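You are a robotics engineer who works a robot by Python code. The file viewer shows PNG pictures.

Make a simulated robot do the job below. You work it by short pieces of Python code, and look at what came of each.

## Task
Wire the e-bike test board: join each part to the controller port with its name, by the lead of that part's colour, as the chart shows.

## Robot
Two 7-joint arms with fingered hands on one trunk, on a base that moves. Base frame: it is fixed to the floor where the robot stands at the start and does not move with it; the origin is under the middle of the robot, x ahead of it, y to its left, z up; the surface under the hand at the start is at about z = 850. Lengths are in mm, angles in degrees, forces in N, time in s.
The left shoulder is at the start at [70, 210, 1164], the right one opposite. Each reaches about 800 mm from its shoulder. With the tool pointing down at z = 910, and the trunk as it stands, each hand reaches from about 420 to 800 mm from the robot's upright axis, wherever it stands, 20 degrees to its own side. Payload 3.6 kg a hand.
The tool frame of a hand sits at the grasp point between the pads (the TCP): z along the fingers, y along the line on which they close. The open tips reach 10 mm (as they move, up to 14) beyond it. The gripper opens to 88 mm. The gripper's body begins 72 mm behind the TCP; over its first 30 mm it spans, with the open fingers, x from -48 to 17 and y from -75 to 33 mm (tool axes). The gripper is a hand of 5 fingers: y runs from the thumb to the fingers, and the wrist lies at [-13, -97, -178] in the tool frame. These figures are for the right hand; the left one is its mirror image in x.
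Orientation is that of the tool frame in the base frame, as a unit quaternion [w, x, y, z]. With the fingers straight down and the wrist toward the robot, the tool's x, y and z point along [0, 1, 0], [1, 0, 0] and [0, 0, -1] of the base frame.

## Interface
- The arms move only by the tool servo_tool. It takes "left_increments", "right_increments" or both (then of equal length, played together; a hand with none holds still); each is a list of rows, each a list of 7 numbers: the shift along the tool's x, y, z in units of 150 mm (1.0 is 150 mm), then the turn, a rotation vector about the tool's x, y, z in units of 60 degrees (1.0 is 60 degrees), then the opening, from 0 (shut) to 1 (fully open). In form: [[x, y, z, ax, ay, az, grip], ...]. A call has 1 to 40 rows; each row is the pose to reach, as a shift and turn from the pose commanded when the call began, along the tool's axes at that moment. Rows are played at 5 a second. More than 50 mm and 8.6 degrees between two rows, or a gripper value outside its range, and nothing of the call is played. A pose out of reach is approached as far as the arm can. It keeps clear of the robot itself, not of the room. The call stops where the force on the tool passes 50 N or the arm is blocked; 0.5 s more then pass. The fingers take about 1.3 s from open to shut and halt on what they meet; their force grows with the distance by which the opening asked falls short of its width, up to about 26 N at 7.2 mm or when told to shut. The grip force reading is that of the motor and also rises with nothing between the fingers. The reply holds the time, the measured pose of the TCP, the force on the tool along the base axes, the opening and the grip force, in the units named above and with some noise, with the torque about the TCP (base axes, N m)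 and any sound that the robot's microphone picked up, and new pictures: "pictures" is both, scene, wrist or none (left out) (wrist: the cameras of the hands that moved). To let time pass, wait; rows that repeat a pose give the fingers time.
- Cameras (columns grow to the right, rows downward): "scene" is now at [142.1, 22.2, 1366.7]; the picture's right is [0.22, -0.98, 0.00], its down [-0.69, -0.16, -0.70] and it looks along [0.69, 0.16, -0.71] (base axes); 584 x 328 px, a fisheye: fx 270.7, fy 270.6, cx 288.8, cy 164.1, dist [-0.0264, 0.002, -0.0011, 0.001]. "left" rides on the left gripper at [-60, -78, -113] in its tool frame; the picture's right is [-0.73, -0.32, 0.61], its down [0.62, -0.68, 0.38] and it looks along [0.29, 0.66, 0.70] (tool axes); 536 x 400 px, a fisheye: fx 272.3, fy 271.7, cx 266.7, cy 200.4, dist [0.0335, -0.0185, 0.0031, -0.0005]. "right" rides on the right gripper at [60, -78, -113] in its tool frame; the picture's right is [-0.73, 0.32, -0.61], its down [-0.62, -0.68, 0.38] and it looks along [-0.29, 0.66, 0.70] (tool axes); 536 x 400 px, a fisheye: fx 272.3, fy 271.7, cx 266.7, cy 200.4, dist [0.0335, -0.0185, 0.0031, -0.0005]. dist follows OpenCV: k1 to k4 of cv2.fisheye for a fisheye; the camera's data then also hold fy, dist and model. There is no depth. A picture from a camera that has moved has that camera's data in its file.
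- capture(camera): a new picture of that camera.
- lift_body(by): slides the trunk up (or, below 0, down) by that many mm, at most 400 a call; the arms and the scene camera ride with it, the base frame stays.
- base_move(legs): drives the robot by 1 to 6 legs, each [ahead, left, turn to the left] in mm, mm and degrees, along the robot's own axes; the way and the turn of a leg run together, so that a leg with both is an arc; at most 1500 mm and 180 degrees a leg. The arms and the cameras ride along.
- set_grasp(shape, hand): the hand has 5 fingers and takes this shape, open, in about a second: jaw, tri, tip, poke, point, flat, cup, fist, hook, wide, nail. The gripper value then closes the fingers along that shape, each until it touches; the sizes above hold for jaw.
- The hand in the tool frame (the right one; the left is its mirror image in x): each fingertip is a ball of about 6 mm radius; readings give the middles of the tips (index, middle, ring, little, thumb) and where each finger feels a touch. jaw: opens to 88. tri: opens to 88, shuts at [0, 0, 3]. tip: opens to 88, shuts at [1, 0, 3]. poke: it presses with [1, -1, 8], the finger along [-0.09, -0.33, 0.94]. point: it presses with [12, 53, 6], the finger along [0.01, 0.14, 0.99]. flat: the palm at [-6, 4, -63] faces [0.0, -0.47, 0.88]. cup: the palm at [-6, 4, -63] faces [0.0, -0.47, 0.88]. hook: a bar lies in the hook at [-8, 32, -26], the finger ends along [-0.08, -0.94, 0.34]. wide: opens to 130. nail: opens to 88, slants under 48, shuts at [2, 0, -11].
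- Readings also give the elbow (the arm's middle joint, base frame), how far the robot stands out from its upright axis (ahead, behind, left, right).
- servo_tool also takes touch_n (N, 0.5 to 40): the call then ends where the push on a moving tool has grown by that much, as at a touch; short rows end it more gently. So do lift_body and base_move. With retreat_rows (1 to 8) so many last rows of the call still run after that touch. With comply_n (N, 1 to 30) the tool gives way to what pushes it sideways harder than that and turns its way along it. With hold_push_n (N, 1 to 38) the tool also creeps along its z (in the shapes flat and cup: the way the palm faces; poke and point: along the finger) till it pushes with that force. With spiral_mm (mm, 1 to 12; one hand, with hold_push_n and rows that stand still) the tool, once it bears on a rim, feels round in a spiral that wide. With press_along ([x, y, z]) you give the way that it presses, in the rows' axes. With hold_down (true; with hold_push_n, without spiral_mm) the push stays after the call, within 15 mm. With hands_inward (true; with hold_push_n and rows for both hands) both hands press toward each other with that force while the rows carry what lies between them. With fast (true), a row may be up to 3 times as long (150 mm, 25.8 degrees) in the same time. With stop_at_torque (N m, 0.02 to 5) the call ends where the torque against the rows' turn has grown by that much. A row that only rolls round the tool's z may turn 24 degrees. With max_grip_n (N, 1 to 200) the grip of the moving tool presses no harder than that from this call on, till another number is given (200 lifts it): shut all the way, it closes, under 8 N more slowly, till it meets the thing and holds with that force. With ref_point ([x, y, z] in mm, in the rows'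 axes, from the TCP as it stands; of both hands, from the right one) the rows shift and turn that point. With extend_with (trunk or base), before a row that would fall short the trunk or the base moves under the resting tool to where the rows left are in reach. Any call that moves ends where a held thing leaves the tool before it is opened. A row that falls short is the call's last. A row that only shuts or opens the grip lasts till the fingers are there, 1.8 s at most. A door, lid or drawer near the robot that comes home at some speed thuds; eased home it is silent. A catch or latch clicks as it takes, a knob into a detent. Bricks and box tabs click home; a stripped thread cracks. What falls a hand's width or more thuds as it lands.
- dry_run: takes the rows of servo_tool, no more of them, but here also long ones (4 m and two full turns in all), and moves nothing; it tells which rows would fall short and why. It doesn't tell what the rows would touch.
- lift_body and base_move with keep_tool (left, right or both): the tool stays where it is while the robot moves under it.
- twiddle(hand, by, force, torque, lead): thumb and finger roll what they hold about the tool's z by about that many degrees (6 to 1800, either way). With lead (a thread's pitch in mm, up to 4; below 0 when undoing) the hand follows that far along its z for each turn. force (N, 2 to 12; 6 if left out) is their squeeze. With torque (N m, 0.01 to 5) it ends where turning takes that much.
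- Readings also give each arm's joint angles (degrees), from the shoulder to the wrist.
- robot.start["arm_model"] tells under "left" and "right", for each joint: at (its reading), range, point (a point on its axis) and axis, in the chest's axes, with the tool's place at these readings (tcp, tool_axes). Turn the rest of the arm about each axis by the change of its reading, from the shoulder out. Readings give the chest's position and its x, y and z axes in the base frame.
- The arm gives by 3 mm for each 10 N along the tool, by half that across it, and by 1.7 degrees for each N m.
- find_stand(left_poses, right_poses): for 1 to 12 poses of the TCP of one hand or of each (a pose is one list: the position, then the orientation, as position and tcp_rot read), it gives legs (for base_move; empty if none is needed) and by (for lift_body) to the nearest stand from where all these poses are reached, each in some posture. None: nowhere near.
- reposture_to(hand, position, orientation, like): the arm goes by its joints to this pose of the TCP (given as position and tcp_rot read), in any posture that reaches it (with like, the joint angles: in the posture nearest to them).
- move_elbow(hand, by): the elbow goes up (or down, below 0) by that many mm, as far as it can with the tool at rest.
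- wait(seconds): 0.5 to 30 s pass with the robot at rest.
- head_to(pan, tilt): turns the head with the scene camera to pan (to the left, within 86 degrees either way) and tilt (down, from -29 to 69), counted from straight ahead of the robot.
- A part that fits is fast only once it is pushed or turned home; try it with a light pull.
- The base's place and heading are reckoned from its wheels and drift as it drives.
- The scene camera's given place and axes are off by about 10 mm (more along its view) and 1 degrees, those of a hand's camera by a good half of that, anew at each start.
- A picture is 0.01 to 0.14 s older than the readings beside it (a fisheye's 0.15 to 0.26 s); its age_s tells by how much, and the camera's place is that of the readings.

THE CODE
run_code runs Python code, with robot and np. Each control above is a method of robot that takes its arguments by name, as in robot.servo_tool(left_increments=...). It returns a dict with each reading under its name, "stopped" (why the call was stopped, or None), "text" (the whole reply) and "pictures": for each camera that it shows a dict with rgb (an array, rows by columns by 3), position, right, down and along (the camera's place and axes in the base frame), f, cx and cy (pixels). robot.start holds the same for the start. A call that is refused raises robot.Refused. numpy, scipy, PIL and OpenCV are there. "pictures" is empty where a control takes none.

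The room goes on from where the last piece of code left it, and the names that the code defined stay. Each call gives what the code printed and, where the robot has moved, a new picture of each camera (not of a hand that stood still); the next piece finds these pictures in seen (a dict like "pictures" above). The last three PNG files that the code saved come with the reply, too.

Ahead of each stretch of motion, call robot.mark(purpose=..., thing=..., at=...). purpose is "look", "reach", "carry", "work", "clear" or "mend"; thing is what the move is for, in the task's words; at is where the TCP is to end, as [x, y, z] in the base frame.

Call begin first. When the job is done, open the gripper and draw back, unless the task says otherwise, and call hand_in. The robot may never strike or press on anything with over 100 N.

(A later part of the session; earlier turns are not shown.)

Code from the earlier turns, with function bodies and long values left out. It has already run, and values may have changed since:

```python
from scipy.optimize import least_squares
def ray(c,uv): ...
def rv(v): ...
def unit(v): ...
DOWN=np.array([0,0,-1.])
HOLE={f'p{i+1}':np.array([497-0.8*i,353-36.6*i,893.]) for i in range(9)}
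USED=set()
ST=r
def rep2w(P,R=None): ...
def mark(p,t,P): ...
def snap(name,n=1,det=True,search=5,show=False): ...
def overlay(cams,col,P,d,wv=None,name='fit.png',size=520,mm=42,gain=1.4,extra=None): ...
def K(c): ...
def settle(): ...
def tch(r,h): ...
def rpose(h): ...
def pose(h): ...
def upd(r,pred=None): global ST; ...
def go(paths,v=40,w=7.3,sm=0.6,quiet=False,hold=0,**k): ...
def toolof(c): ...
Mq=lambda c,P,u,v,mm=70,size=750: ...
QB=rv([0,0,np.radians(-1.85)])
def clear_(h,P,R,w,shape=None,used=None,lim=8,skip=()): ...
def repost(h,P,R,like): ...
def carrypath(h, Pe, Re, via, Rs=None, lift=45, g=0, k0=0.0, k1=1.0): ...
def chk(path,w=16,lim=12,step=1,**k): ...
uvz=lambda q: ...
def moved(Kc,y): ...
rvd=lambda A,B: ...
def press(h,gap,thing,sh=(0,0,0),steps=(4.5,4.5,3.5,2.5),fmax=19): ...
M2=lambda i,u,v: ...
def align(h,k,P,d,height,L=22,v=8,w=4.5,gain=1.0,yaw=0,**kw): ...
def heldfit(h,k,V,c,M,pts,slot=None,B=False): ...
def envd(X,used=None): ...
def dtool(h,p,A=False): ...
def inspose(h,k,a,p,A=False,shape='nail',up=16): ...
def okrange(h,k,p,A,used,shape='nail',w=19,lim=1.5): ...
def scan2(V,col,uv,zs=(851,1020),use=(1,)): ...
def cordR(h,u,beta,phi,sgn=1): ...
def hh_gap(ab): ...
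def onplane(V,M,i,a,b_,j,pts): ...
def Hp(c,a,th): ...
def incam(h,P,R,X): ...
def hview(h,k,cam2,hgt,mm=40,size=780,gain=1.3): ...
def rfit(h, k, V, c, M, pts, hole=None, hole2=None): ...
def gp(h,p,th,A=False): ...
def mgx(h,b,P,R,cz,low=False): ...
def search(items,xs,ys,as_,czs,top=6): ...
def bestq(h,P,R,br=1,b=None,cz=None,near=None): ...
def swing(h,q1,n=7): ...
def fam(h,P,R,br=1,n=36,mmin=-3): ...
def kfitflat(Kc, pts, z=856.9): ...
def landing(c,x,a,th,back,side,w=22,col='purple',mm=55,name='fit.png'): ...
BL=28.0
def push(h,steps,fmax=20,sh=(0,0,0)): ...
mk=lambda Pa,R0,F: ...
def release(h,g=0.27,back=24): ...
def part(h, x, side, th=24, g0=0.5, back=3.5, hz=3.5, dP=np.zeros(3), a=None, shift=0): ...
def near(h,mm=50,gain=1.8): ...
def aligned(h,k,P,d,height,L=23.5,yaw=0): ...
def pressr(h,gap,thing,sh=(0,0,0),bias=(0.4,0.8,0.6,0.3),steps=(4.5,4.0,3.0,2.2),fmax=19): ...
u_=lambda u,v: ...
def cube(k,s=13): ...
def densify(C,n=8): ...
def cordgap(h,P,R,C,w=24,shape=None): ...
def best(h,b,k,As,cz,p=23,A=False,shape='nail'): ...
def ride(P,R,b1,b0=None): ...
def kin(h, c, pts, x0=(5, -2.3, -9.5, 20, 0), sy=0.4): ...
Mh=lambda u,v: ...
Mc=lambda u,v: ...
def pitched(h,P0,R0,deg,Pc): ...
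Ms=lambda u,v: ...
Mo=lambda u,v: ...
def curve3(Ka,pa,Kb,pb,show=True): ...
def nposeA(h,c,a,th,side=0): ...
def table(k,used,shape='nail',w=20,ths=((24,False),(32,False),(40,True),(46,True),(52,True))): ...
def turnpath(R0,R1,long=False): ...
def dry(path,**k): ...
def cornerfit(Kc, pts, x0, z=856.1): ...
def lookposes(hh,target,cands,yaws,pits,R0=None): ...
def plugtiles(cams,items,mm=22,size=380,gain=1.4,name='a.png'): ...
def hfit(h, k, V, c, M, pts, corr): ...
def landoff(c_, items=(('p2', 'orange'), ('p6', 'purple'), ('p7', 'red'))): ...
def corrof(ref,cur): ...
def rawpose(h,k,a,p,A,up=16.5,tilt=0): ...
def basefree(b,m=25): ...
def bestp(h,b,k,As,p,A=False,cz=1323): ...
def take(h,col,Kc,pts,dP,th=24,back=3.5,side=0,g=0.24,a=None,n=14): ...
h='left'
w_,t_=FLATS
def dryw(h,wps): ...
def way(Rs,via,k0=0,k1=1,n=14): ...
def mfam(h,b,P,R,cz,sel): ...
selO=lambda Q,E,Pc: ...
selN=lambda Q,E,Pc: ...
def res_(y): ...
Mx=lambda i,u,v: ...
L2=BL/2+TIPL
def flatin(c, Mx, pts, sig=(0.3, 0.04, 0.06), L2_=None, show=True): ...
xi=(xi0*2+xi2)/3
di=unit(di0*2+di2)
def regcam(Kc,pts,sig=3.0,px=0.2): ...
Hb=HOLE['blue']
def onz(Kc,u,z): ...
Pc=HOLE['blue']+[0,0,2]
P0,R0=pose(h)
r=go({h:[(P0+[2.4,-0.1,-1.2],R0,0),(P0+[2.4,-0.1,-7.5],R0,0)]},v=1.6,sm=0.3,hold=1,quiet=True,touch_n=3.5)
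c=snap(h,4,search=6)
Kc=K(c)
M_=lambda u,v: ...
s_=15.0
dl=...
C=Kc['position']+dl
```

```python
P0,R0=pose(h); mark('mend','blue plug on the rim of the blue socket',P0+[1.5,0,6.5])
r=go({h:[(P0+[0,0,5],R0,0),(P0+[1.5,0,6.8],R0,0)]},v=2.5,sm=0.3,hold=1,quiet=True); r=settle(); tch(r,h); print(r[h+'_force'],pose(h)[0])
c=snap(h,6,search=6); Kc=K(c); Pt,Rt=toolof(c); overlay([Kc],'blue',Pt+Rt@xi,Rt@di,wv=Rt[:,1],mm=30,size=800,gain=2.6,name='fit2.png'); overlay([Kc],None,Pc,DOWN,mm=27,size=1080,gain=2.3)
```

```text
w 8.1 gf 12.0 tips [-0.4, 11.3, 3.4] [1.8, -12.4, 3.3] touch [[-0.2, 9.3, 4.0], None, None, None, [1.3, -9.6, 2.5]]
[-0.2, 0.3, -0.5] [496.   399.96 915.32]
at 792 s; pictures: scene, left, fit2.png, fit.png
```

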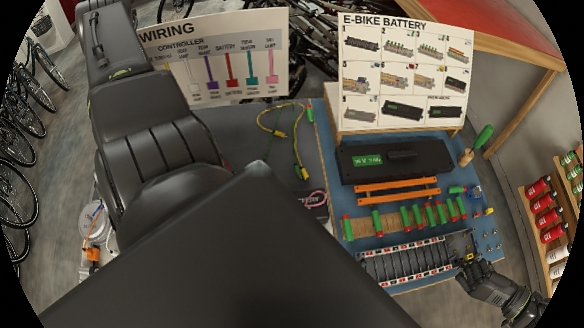

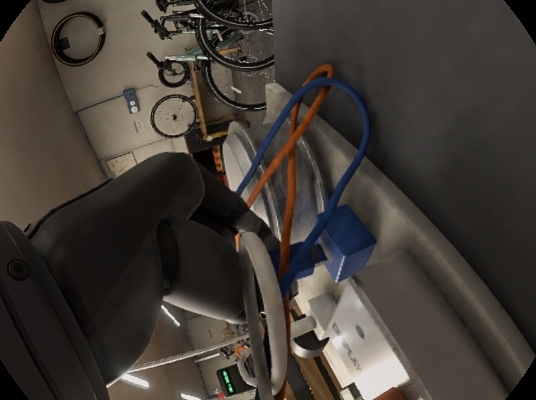

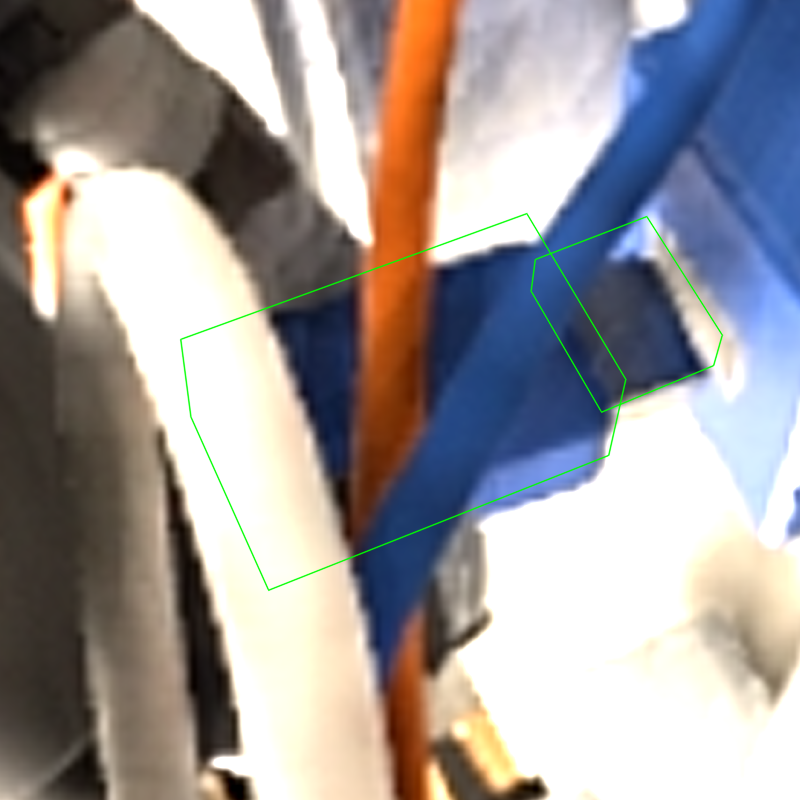

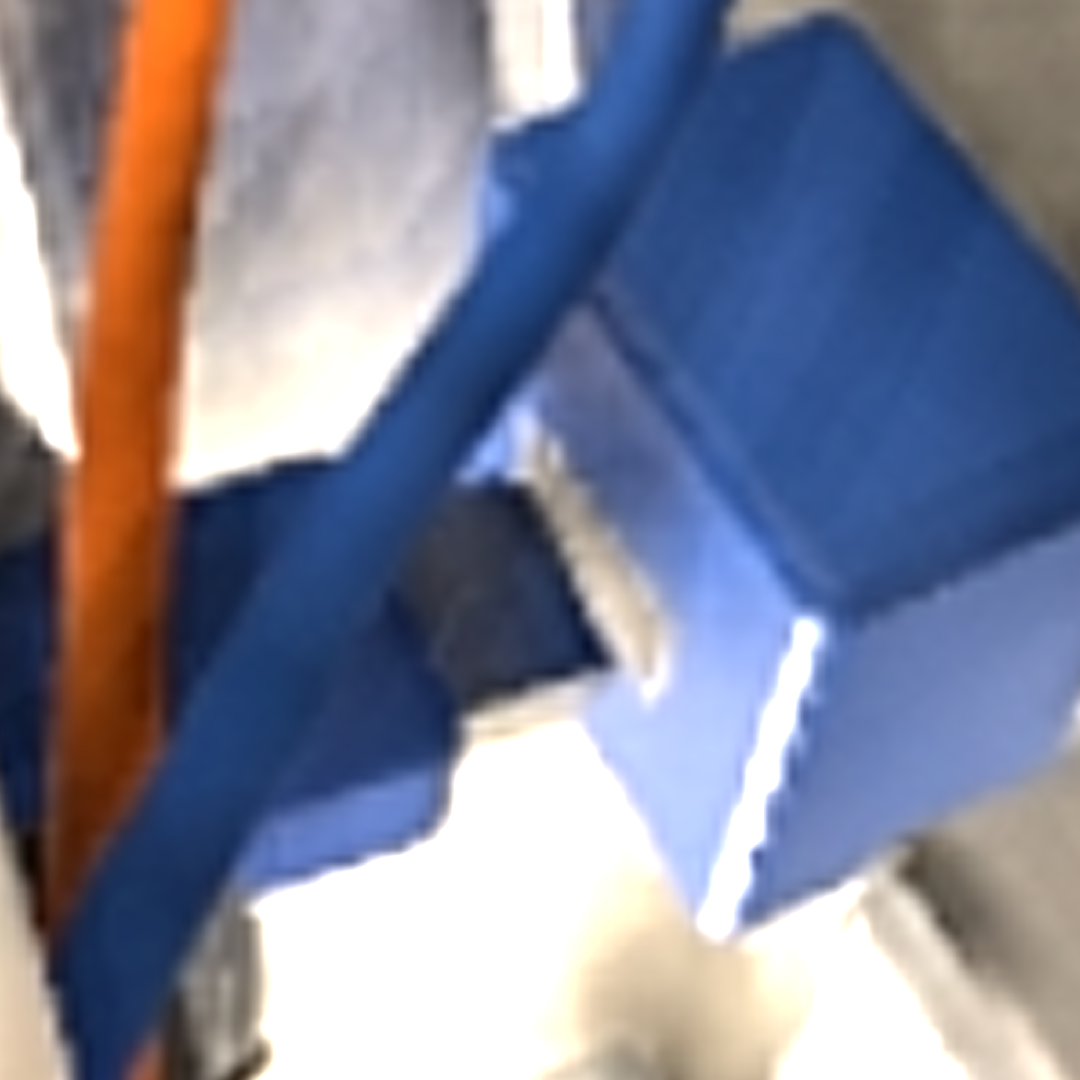

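```python
Pcen=Pt+Rt@xi; Mx=lambda i,u,v:Mq(Kc,Pcen,u,v,30,800)
def flatdiff(c,Mx,old,new,edge,xi,di):
    # old: pixels of corners as they showed for (xi,di); new: the same corners now; edge: pixels on the far top edge
    Kc=K(c); Pt,Rt=toolof(c); l0=unit(np.array([0,1.,0])-di[1]*di); u0=np.cross(di,l0); u0*=-np.sign(u0[2]); A0=np.array([di,l0,u0]).T; C=Rt.T@(Kc['position']-Pt); S=[]
    rr=lambda u:Rt.T@ray(Kc,Mx(0,*u))[0]
    for s,u in old:
        X=xi+A0@np.array(s,float); r_=rr(u); S.append(A0.T@(C+r_*((X-C)@r_)-xi))
    def res(y):
        A_=rv(np.radians(y[3:]))@A0; o=[y[:3]/[1.5,0.4,1.5],y[3:]/[3,30,3]]
        for s,u in zip(S,new):
            if u is None: continue
            r_=rr(u); w=xi+y[:3]+A_@s-C; o.append((w-(w@r_)*r_)/0.3)
        n=unit(np.cross(xi+y[:3]+A_@S[0]-C,xi+y[:3]+A_@S[1]-C)); o.append([rr(u)@n*150/0.3 for u in edge])
        return np.concatenate(o)
    s_=least_squares(res,np.zeros(6)); y=s_.x; A_=rv(np.radians(y[3:]))@A0; d=A_[:,0]
    print('xi',xi+y[:3],'di',d,'pitch %.1f'%np.degrees(np.arctan2(d[2],abs(d[0]))),'w',A_[:,1],'tip',xi+y[:3]+23.5*d,'res %.1f'%np.abs(s_.fun[6:]).max(),y)
    return xi+y[:3],d,A_
oldp=[((BL/2,w_,t_),(534,214)),((-BL/2,w_,t_),(198,347)),((BL/2,-w_,-t_),(612,458)),((L2,6,2.25),(648,223)),((L2,-6,2.25),(715,332))]
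xiN,diN,AN=flatdiff(c,Mx,oldp,[None,None,(600,483),(653,257),(710,374)],[(280,317),(340,300),(440,266),(520,243)],xi,di)
M_=lambda u,v:Mq(Kc,Pc,u,v,27,1080)
dl=regcam(Kc,[(Hb+[0,0,-0.5],M_(592,556)),(Hb+QB@[15,-15,-0.7],M_(832,620)),(Hb+QB@[15,15,-0.7],M_(492,138)),(Hb+QB@[-15,-15,-0.7],M_(708,948))]+([(HOLE['p1'],c['obs']['p1'])] if 'p1' in c['obs'] else []),px=0.4)
Pq=Pt+dl+Rt@xiN; dq=Rt@diN; print('centre',Pq-Hb,'tip',Pq+23.5*dq-Hb,dq,'yaw',np.degrees(np.arctan2((Rt@AN[:,1])[1],(Rt@AN[:,1])[0])))
```

```text
xi [-1.53 -0.22  6.2 ] di [-0.73  0.01  0.69] pitch 43.3 w [-0.01  1.   -0.03] tip [-18.63  -0.04  22.32] res 1.1 [ 0.71 -0.11  0.71  0.35  5.87  2.96]
shift [-0.96  2.78 -0.69] res [0.46 0.57 0.42 0.38 0.24]
centre [ 0.43  1.14 24.77] tip [-1.99  0.23  1.41] [-0.1  -0.04 -0.99] yaw 84.36987803528228
at 792 s; pictures: none, as the robot has not moved
```

```python
P0,R0=pose(h); tipc=P0+R0@(xiN+23.5*diN)
Q_=rv([0,0,np.radians(9.5)])@rv(np.cross(unit(np.array([-0.06,-0.045,-1])),DOWN))
P1=tipc+[1.1,1.0,0]+Q_@(P0-tipc); R1=Q_@R0
print(P1-P0,clear_(h,P1+[-2.5,3.5,-13],R1,11,'tip',USED,lim=10),dry({h:[(P1,R1,0),(P1+[0,0,-16],R1,0)]}))
r=go({h:[(P1,R1,0)]},v=2.5,w=2.5,sm=0.3,hold=1,quiet=True,touch_n=3); r=settle(); tch(r,h); print(r[h+'_force'],pose(h)[0])
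c=snap(h,6,search=6); Kc=K(c); Pt,Rt=toolof(c); overlay([Kc],None,Pc,DOWN,mm=27,size=1080,gain=2.3)
```

```text
[-0.64  0.5   0.35] [(5.0, 'motor', 'idx2'), (8.8, 'Sblue', 'th1')] (True, 'every row is in reach')
   w 8.1 gf 12.3 tips [-0.4, 11.3, 3.4] [1.4, -12.1, 2.8] touch [[0.3, 10.1, 3.0], None, None, None, [1.3, -9.0, 2.7]]
[0.0, -0.5, -0.8] [495.5  400.47 916.33]
at 795 s; pictures: scene, left, fit.png
```

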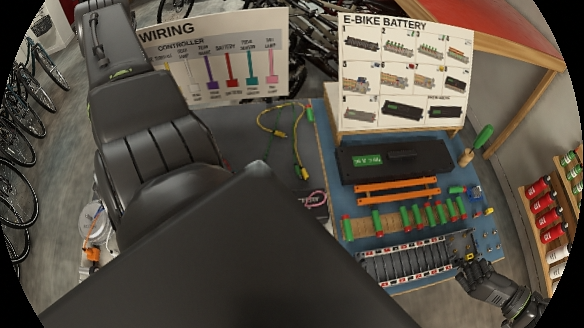

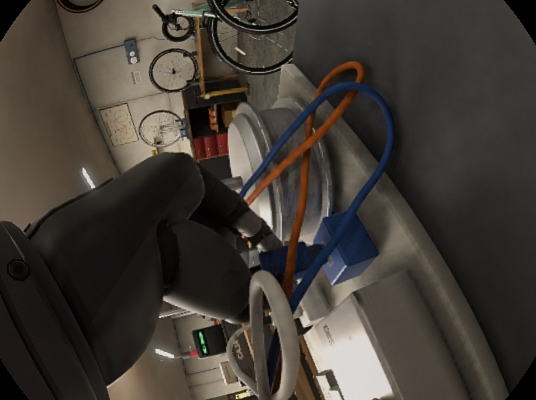

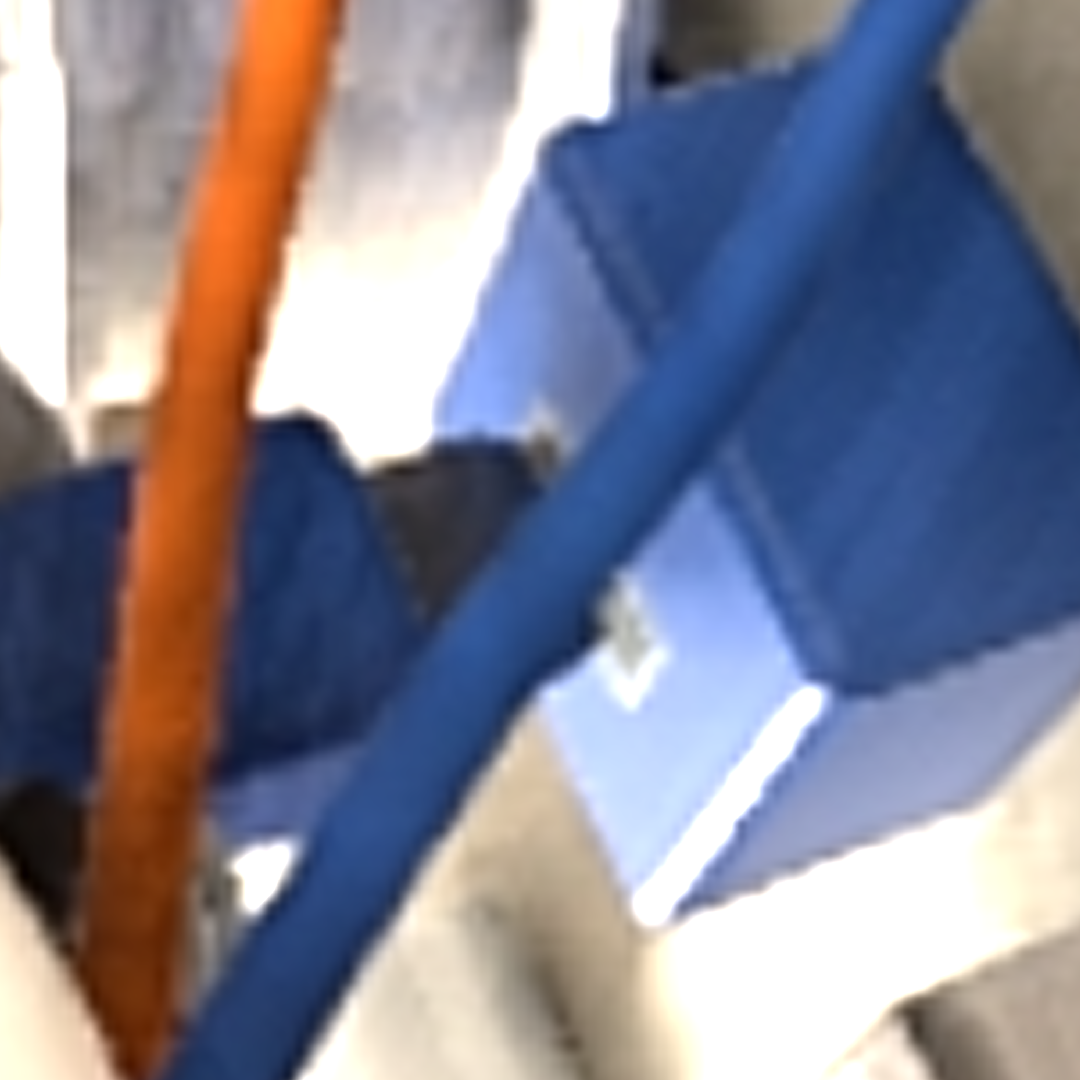

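```python
P0,R0=pose(h); mark('work','blue plug into the blue socket',P0+[0,0,-12]); Pr0=rep2w(*rpose(h))[0]
r=go({h:[(P0+[0,0,-4.0],R0,0)]},v=1.3,sm=0.3,hold=2,quiet=True,touch_n=2.5); print(rep2w(*rpose(h))[0]-Pr0,r[h+'_force'],r['stopped']); tch(r,h)
c=snap(h,6,search=6); Kc=K(c); Pt,Rt=toolof(c); overlay([Kc],None,Pc,DOWN,mm=27,size=1080,gain=2.3)
```

```text
t 797.0 stopped: stopped in row 6 (left hand): the force on the tool changed by as much as was asked; the commanded pose now lies on the row's line, as far along as the tool got | base [123.5, 42.5, -58.7] chest z 1279.5
  >> left_mean force [-0.45, 1.14, 1.88]
  >> left_touch [[-0.9, 10.1, 4.1], None, None, None, [1.0, -8.9, 3.2]]
  >> right_mean force [-0.04, -0.01, 0.38]
  >> left joints allow a turn about the tool's z of [150.0, -40.0]
  >> stopped in row 6 (left hand) the force on the tool changed by as much as was asked; the commanded pose now lies on the row's line, as far along as the tool got
  left [495.42 400.24 912.2 ] F [-0.1, 1.0, 0.4] w 7.3 gf 15.8 q [-19 103 -83  97 118 -49 105]
[-0.3 -0.1 -4.6] [-0.1, 1.0, 0.4] stopped in row 6 (left hand): the force on the tool changed by as much as was asked; the commanded pose now lies on the row's line, as far along as the tool got
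   w 7.3 gf 15.8 tips [-2.0, 12.7, 4.1] [2.1, -10.7, 3.6] touch [[-0.9, 10.1, 4.1], None, None, None, [1.0, -8.9, 3.2]]
at 797 s; pictures: scene, left, fit.png
```

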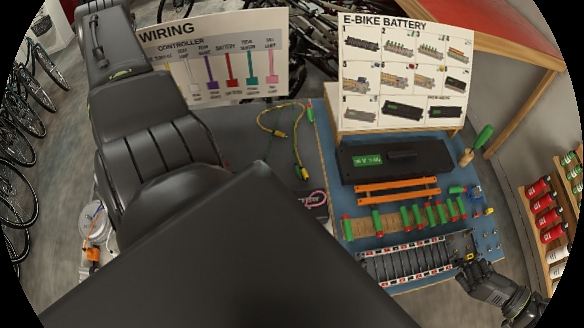

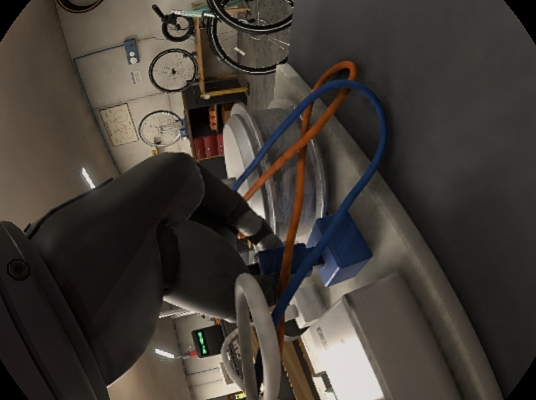

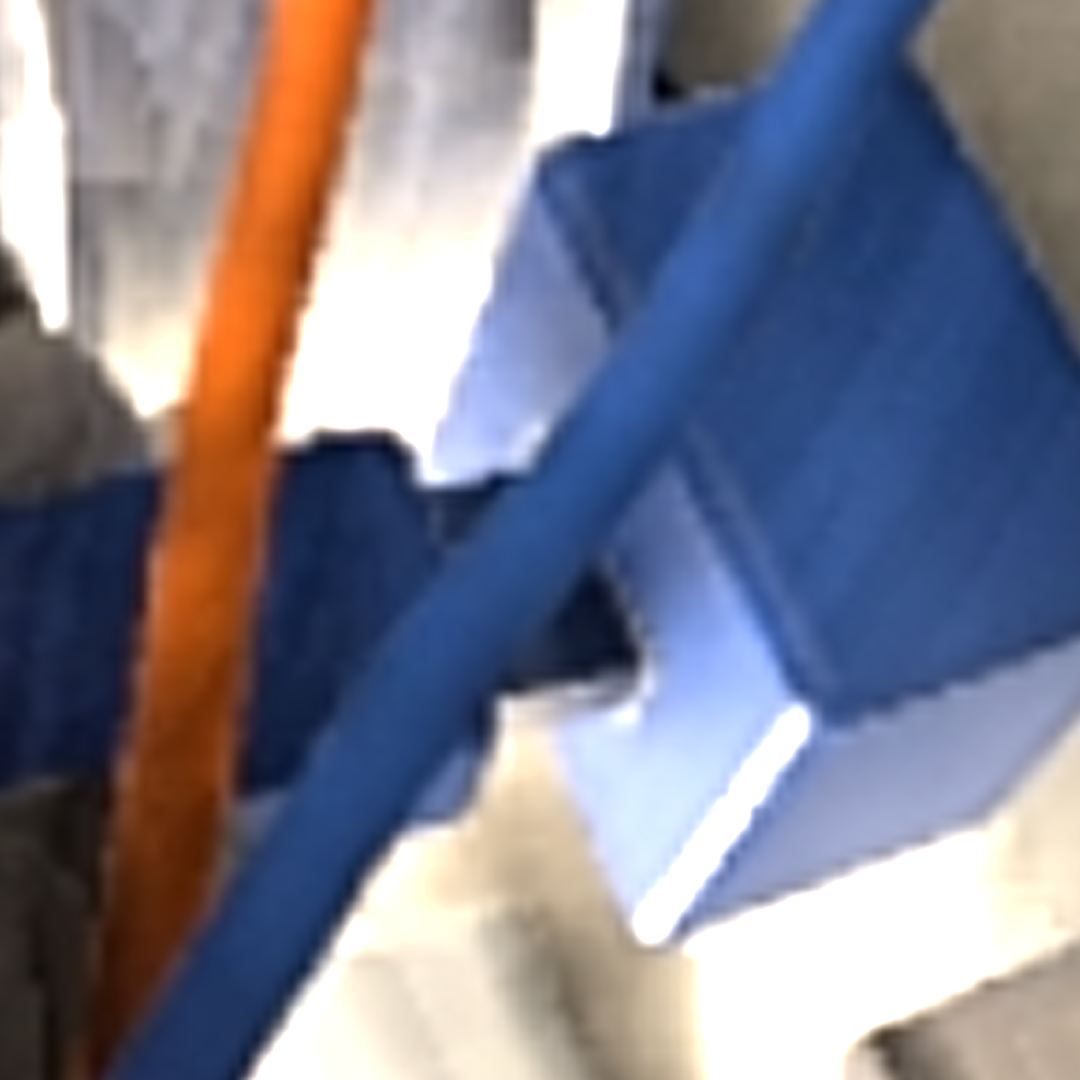

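```python
sn=push(h,(2.6,),fmax=10,sh=(-0.5,-1.6,0)); tch(ST,h)
c=snap(h,5,search=6); Kc=K(c); Pt,Rt=toolof(c); overlay([Kc],None,Pc,DOWN,mm=27,size=1080,gain=2.3)
```

```text
push [495.8 400.1 909.8] F [0.3 1.3 3.1] w 6.9 thumb [4.1, -10.0, 1.6]  
   w 6.9 gf 26.4 tips [0.6, 12.4, 3.8] [4.1, -10.0, 1.6] touch [[-0.7, 10.4, 4.5], None, None, None, [4.2, -7.4, 2.9]]
at 798 s; pictures: scene, fit.png
```

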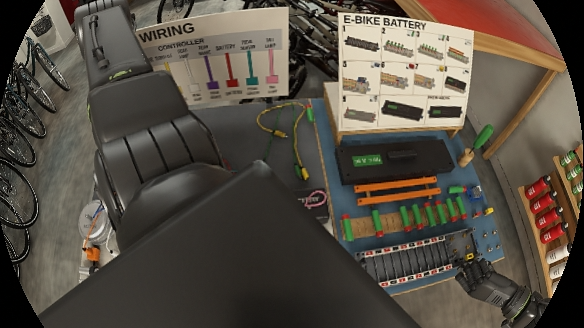

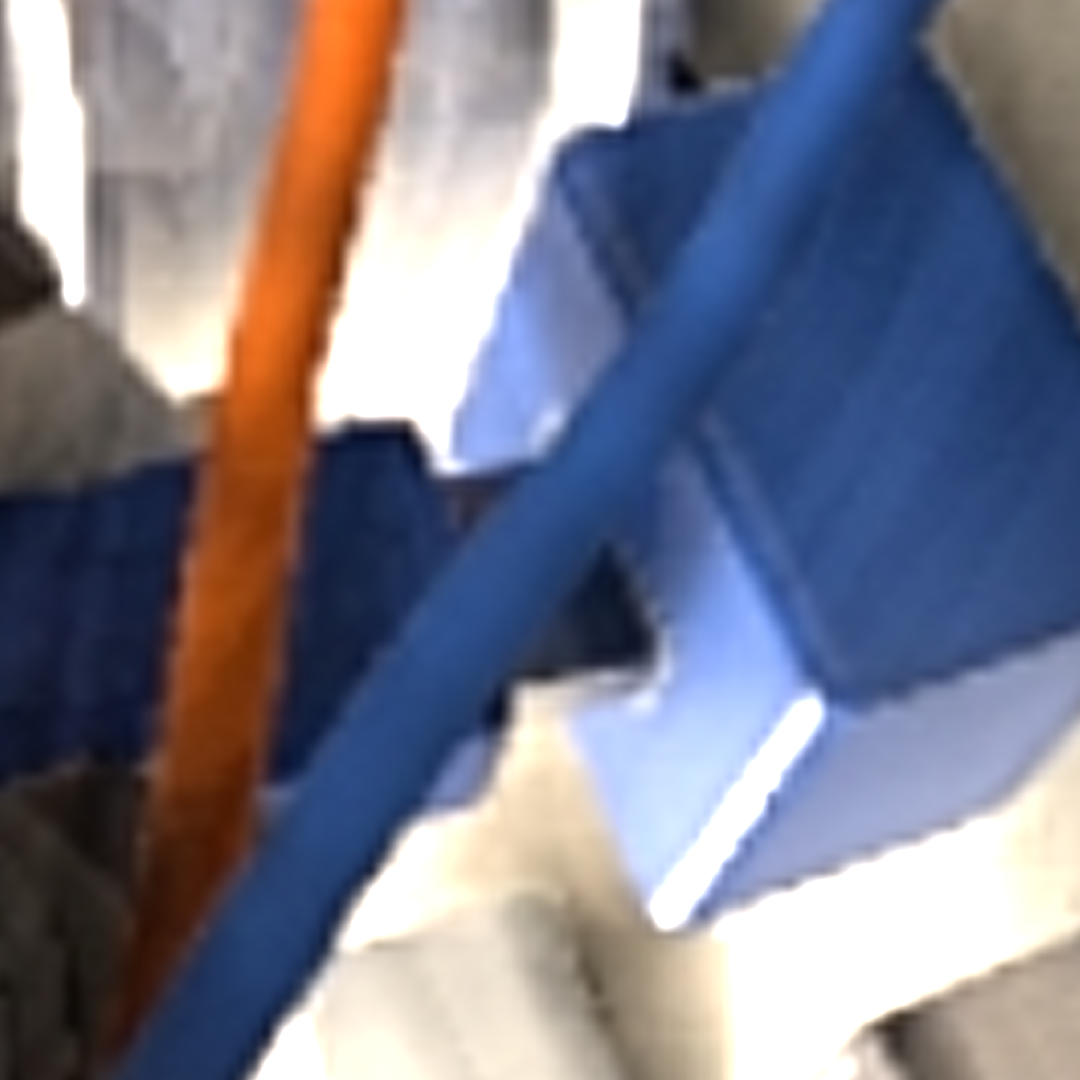

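```python
sn=push(h,(1.5,),fmax=10,sh=(0,-2.3,0)); r=settle(); tch(ST,h); print(ST[h+'_force'],ST.get(h+'_mean force'),pose(h)[0])
c=snap(h,5,search=6); Kc=K(c); Pt,Rt=toolof(c); overlay([Kc],None,Pc+[0,0,6],DOWN,mm=32,size=1080,gain=2.5)
```

```text
push [495.2 398.3 908.7] F [-0.2  4.9  6.3] w 7.0 thumb [5.1, -7.9, 1.6]  
   w 7.0 gf 26.5 tips [-0.7, 15.3, 4.2] [4.6, -8.2, 0.8] touch [[0.2, 13.7, 4.4], None, None, None, [4.1, -5.1, 2.1]]
[0.0, 5.1, 5.3] [0.58, 4.74, 5.54] [495.21 397.55 908.44]
at 800 s; pictures: scene, fit.png
```

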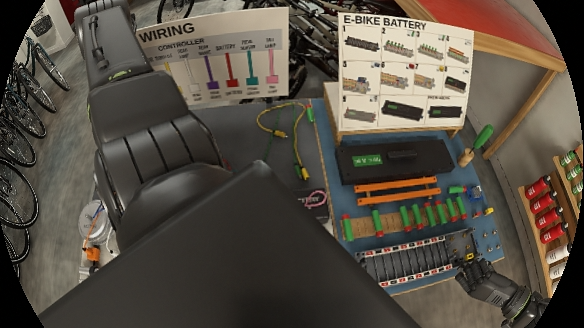

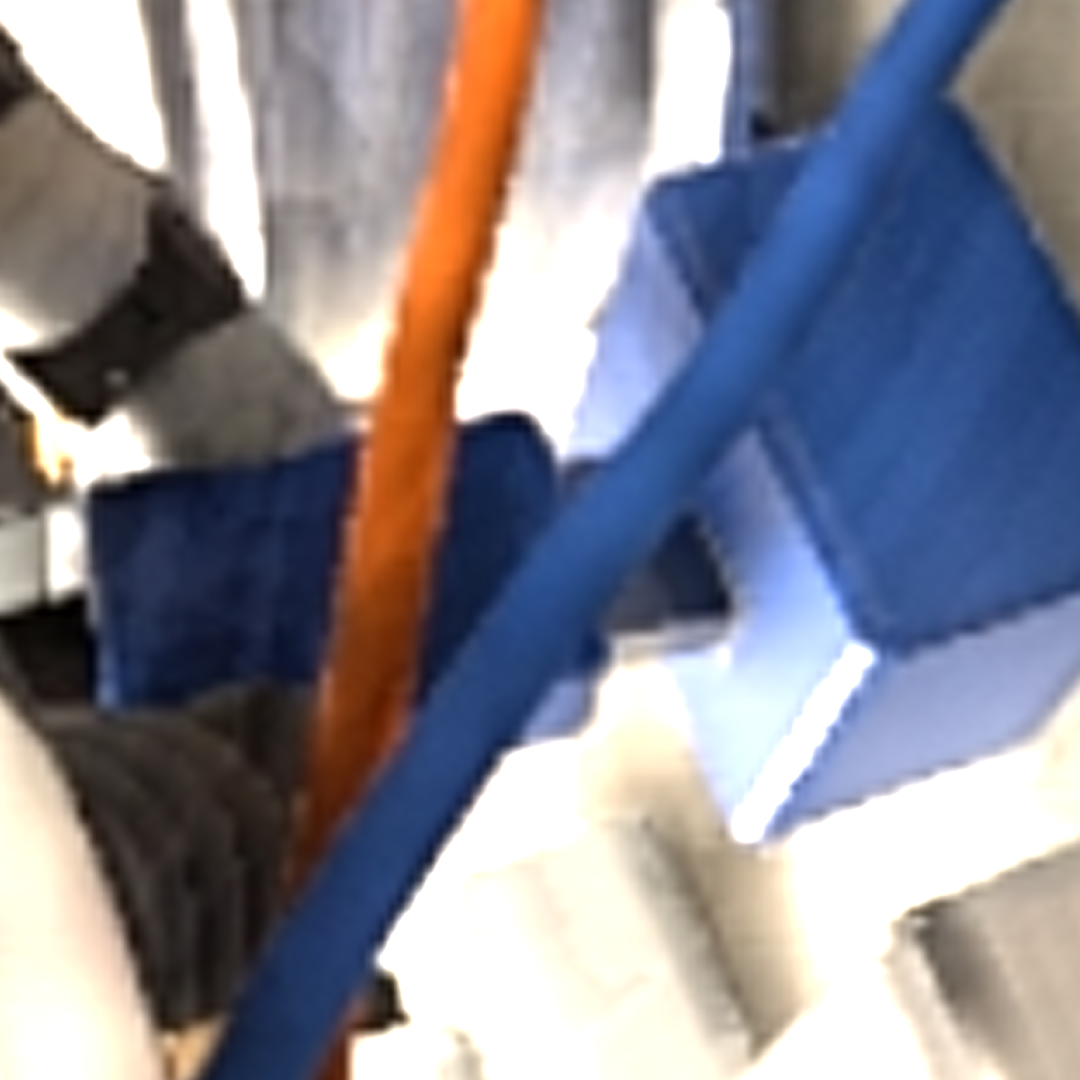

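```python
print(ST['text'][:700])
Kc=K(c); Pt,Rt=toolof(c); Pq=Pc+[0,0,6]; M_=lambda u,v:Mq(Kc,Pq,u,v,32,1080)
dl=regcam(Kc,[(Hb+QB@[15,-15,-0.7],M_(888,655)),(Hb+QB@[15,15,-0.7],M_(645,190)),(Hb+QB@[-15,-15,-0.7],M_(742,845))],px=0.4); C=Kc['position']+dl
def lines_fit(Kc,C,M_,Ls,x0,sig):
    # the flat plug's world pose from pixels on its edges: (point, direction) in the plug's axes (along, left, up)
    A0=np.array([DOWN,QB[:,1],QB[:,0]]).T
    def res(y):
        A_=rv(np.radians(y[3:]))@A0; o=[(y-x0)/sig]
        for p,d,us in Ls:
            X=Hb+y[:3]+A_@(np.array(p,float)-[23.5,0,0]); n=unit(np.cross(X-C,A_@np.array(d,float))); o.append([ray(Kc,M_(*u))[0]@n*np.linalg.norm(X-C)/0.25 for u in us])
        return np.concatenate(o)
    s=least_squares(res,x0); y=s.x; A_=rv(np.radians(y[3:]))@A0; print('tip',y[:3],'rot about x,y,z',y[3:],'dir',A_[:,0],'res',np.round(s.fun[6:],1)); print('sd',np.sqrt(np.diag(np.linalg.inv(s.jac.T@s.jac)))); return y,A_
Ls=[((0,8,5.8),(1,0,0),[(100,487),(200,470),(480,420)]),((-14,0,5.8),(0,1,0),[(90,500),(112,690)]),((14,0,5.8),(0,1,0),[(537,425),(556,480),(606,640)]),
    ((0,-8,5.8),(1,0,0),[(560,680)]),((0,-8,-5.8),(1,0,0),[(530,742),(578,734)]),((0,-6,2.25),(1,0,0),[(615,634),(720,615)]),((0,6,2.25),(1,0,0),[(565,465),(610,458)]),((14,-8,0),(0,0,1),[(604,668),(590,720)])]
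y,A_=lines_fit(Kc,C,M_,Ls,np.array([0,0,-2,0,0,0.]),np.array([1,1,2,15,15,15]))
print('pinch',Pt+dl+Rt@[2,3.5,2.5]-Hb,'plug there',y[:3]-27*A_[:,0])
```

```text
time: 799.8
left_position: [494.7, 398.6, 908.7]
left_tcp_rot: [-0.417, -0.041, 0.908, -0.016]
left_force: [0.0, 5.1, 5.3]
left_mean force: [0.58, 4.74, 5.54]
left_moment: [0.08, -0.03, -0.07]
left_gripper_width: 7.0
left_grasp_force: 26.5
left_shape: tip
left_fingertips: [[-0.7, 15.3, 4.2], [6.6, -1.6, -48.9], [21.4, -2.8, -55.4], [31.1, -4.4, -58.4], [4.6, -8.2, 0.8]]
left_touch: [[0.2, 13.7, 4.4], -, -, -, [4.1, -5.1, 2.1]]
left_joint angles: [-19.1, 102.6, -82.5, 97.2, 117.3, -50.0, 106.4]
left_elbow: [611.3, 236.1, 1314.4]
right_position: [237.4, -360.4, 1021.0]
right_tcp_rot: [0.506, 0.104, 0.854, -0.062]
right_force: [0.8, 0.0, -0.1]
right_mean force: [0.28, -0.19, 0.22]
right_moment:
shift [-1.38  3.27  0.16] res [0.57 0.36 0.18]
tip [-2.99  0.45 -2.84] rot about x,y,z [-8.66 -5.18  0.2 ] dir [ 0.09 -0.15 -0.98] res [-0.3 -0.4 -0.4  3.4  1.2 -2.4 -1.4  0.2  3.2  0.4  0.7 -2.2 -1.7  0.4  0.8 -0.5 -0.7]
sd [0.64 0.29 0.25 0.88 1.67 1.32]
pinch [ 0.37  3.03 24.08] plug there [-5.42  4.51 23.74]
at 800 s; pictures: none, as the robot has not moved
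```

```python
P0,R0=pose(h); off=Pt+dl-P0; print(off); tipc=Hb+[0,0,-2]-off
Q_=rv(QB[:,0]*np.radians(8)); P1=tipc+[0,2.2,0.3]+Q_@(P0-tipc); R1=Q_@R0
print(P1-P0,clear_(h,P1+off+[0,0,-9],R1,11,'tip',USED,lim=12),dry({h:[(P1,R1,0),(P1+[0,0,-12],R1,0)]}))
r=go({h:[(P1,R1,0)]},v=1.5,w=2.0,sm=0.3,hold=2,quiet=True); tch(r,h); print(r[h+'_force'],r[h+'_moment'],'snap' in r['text'])
c=snap(h,5,search=6); Kc=K(c); Pt,Rt=toolof(c); overlay([Kc],None,Pq,DOWN,mm=32,size=1080,gain=2.5)
```

```text
[-2.63  5.59  0.71]
[-0.12 -1.44  0.04] [(4.5, 'Sblue', 'th1'), (5.0, 'ctrl', 'th2'), (7.3, 'motor', 'idx2')] (True, 'every row is in reach')
   w 7.0 gf 25.9 tips [-0.7, 15.3, 4.2] [4.6, -8.2, 0.8] touch [[0.1, 13.1, 3.8], None, None, None, [4.5, -4.6, 1.9]]
[0.9, 3.2, 4.5] [0.06, 0.01, 0.01] False
at 801 s; pictures: scene, left, fit.png
```

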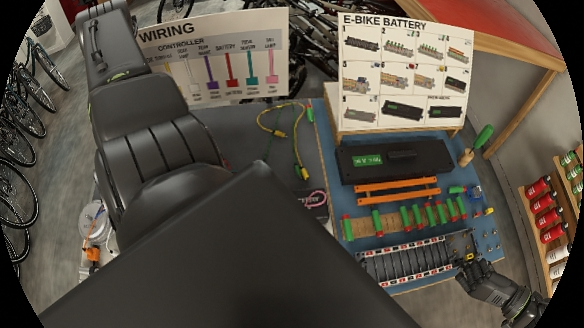

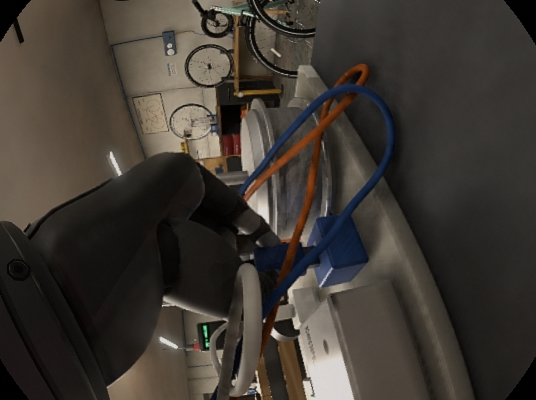

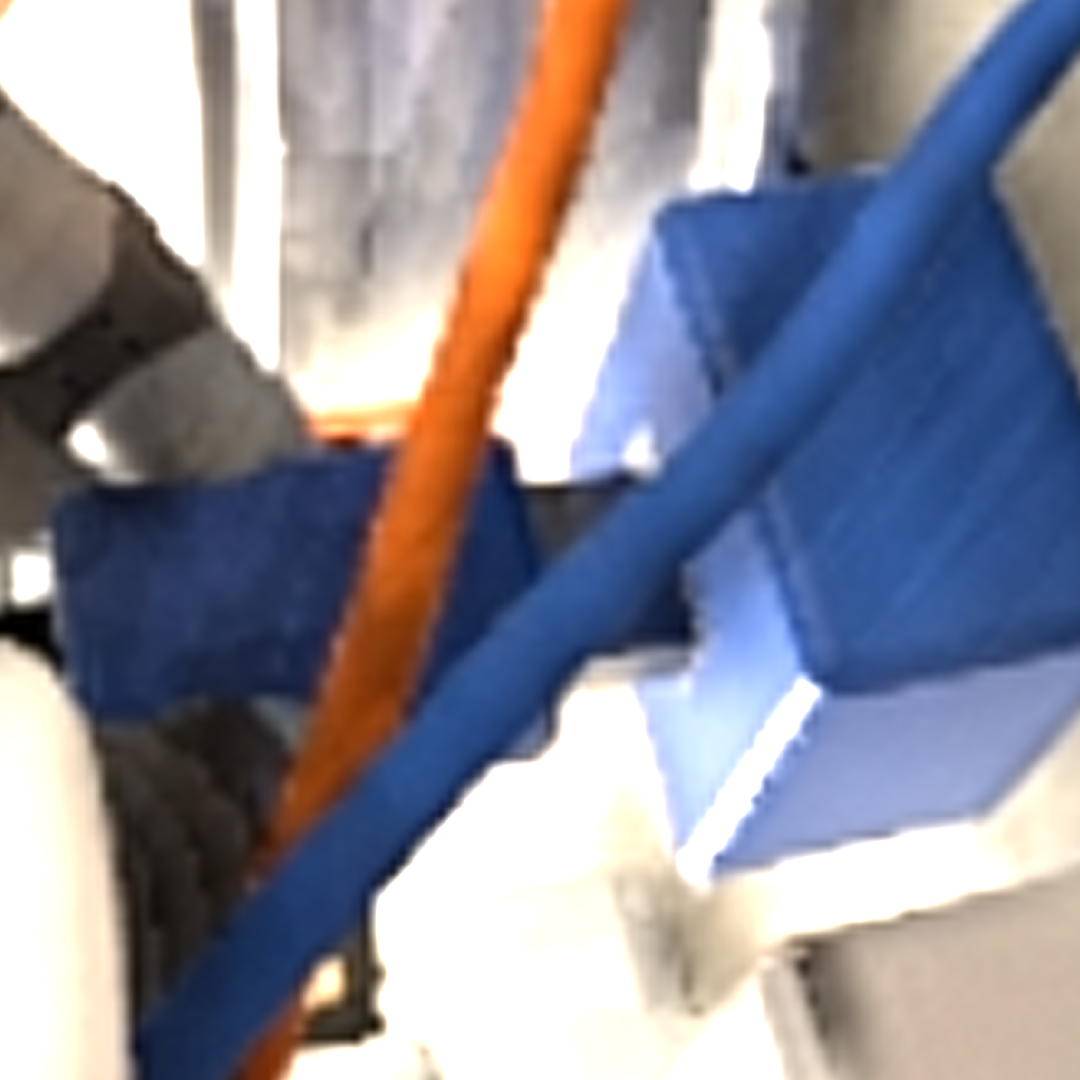

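```python
sn=push(h,(2.6,),fmax=13,sh=(0,1.0,0)); tch(ST,h); print(ST[h+'_moment'])
c=snap(h,5,search=6); Kc=K(c); Pt,Rt=toolof(c); overlay([Kc],None,Pq,DOWN,mm=32,size=1080,gain=2.5)
```

```text
push [494.5 396.4 906.4] F [1.  3.2 7. ] w 7.0 thumb [5.9, -7.9, 0.6]  
   w 7.0 gf 26.0 tips [-0.7, 15.3, 4.2] [5.9, -7.9, 0.6] touch [[-0.3, 13.3, 3.8], None, None, None, [5.7, -4.2, 0.0]]
[0.09, 0.04, -0.04]
at 803 s; pictures: scene, fit.png
```

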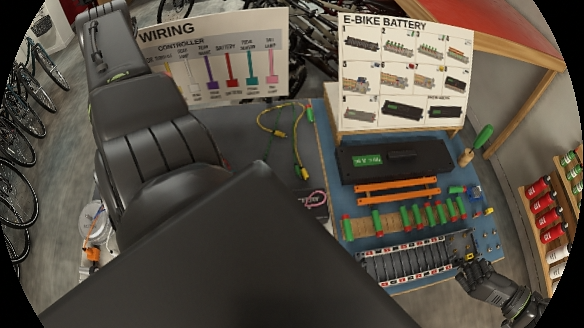

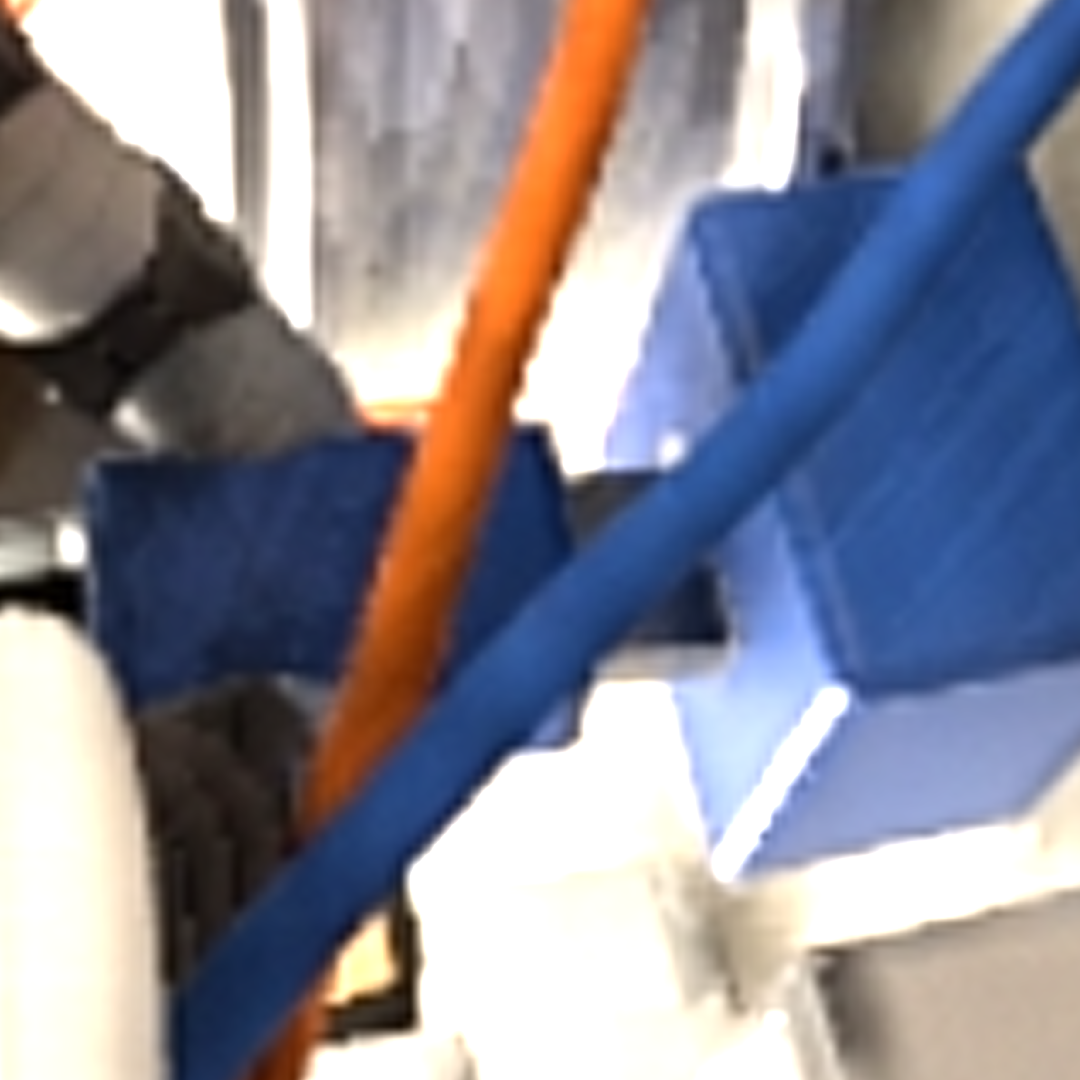

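```python
sn=push(h,(0.0,),fmax=14,sh=(0.9,2.6,0)); r=settle(); tch(ST,h); print(ST[h+'_mean force'],ST[h+'_moment'],'snap' in r['text'])
c=snap(h,5,search=6); Kc=K(c); Pt,Rt=toolof(c); overlay([Kc],None,Pq,DOWN,mm=32,size=1080,gain=2.5)
```

```text
push [496.  398.  906.4] F [0.7 2.4 4.3] w 7.0 thumb [7.3, -7.1, 2.0]  
   w 7.0 gf 26.3 tips [-0.7, 15.3, 4.2] [7.3, -7.1, 2.0] touch [[0.3, 12.5, 4.3], None, None, None, [5.6, -3.9, 0.9]]
[0.82, 1.83, 4.18] [0.05, 0.0, -0.05] False
at 804 s; pictures: scene, fit.png
```

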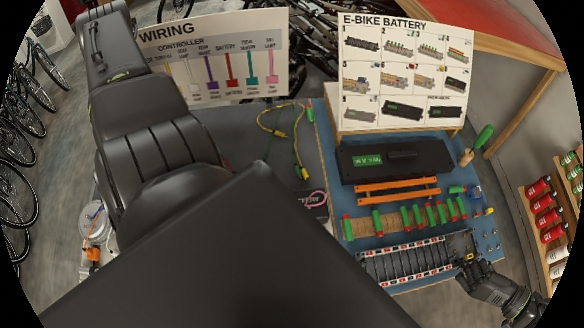

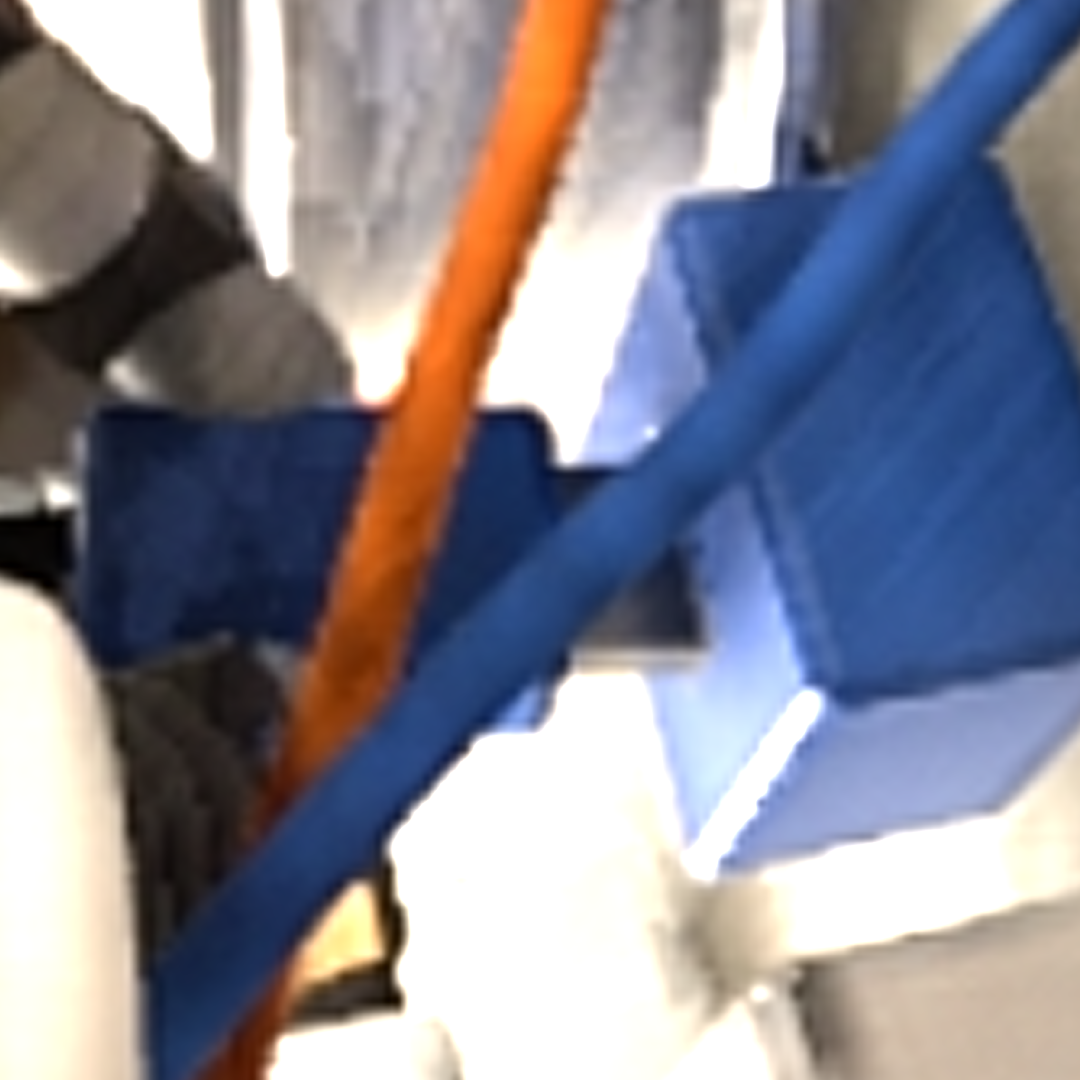

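```python
print(pose(h)[1],pose(h)[1]@np.array([-8,22.4,2.2]))
mark('look','blue plug at the blue socket',pose(h)[0])
r=upd(robot.head_to(pan=84,tilt=48)); c1=snap('scene',10,search=9); K1=K(c1); print(K1['position'],list(c1['obs']))
overlay([K1],None,Hb+[0,0,10],DOWN,mm=90,size=900,gain=1.4,extra=[Hb,HOLE['p1'],HOLE['white'],HOLE['green']])
```

```text
[[-0.65 -0.1  -0.75]
 [-0.17  0.98  0.02]
 [ 0.74  0.14 -0.66]] [ 1.43 23.49 -4.12]
[ 232.78   42.54 1480.33] ['p1', 'green']
at 806 s; pictures: scene, fit.png
```

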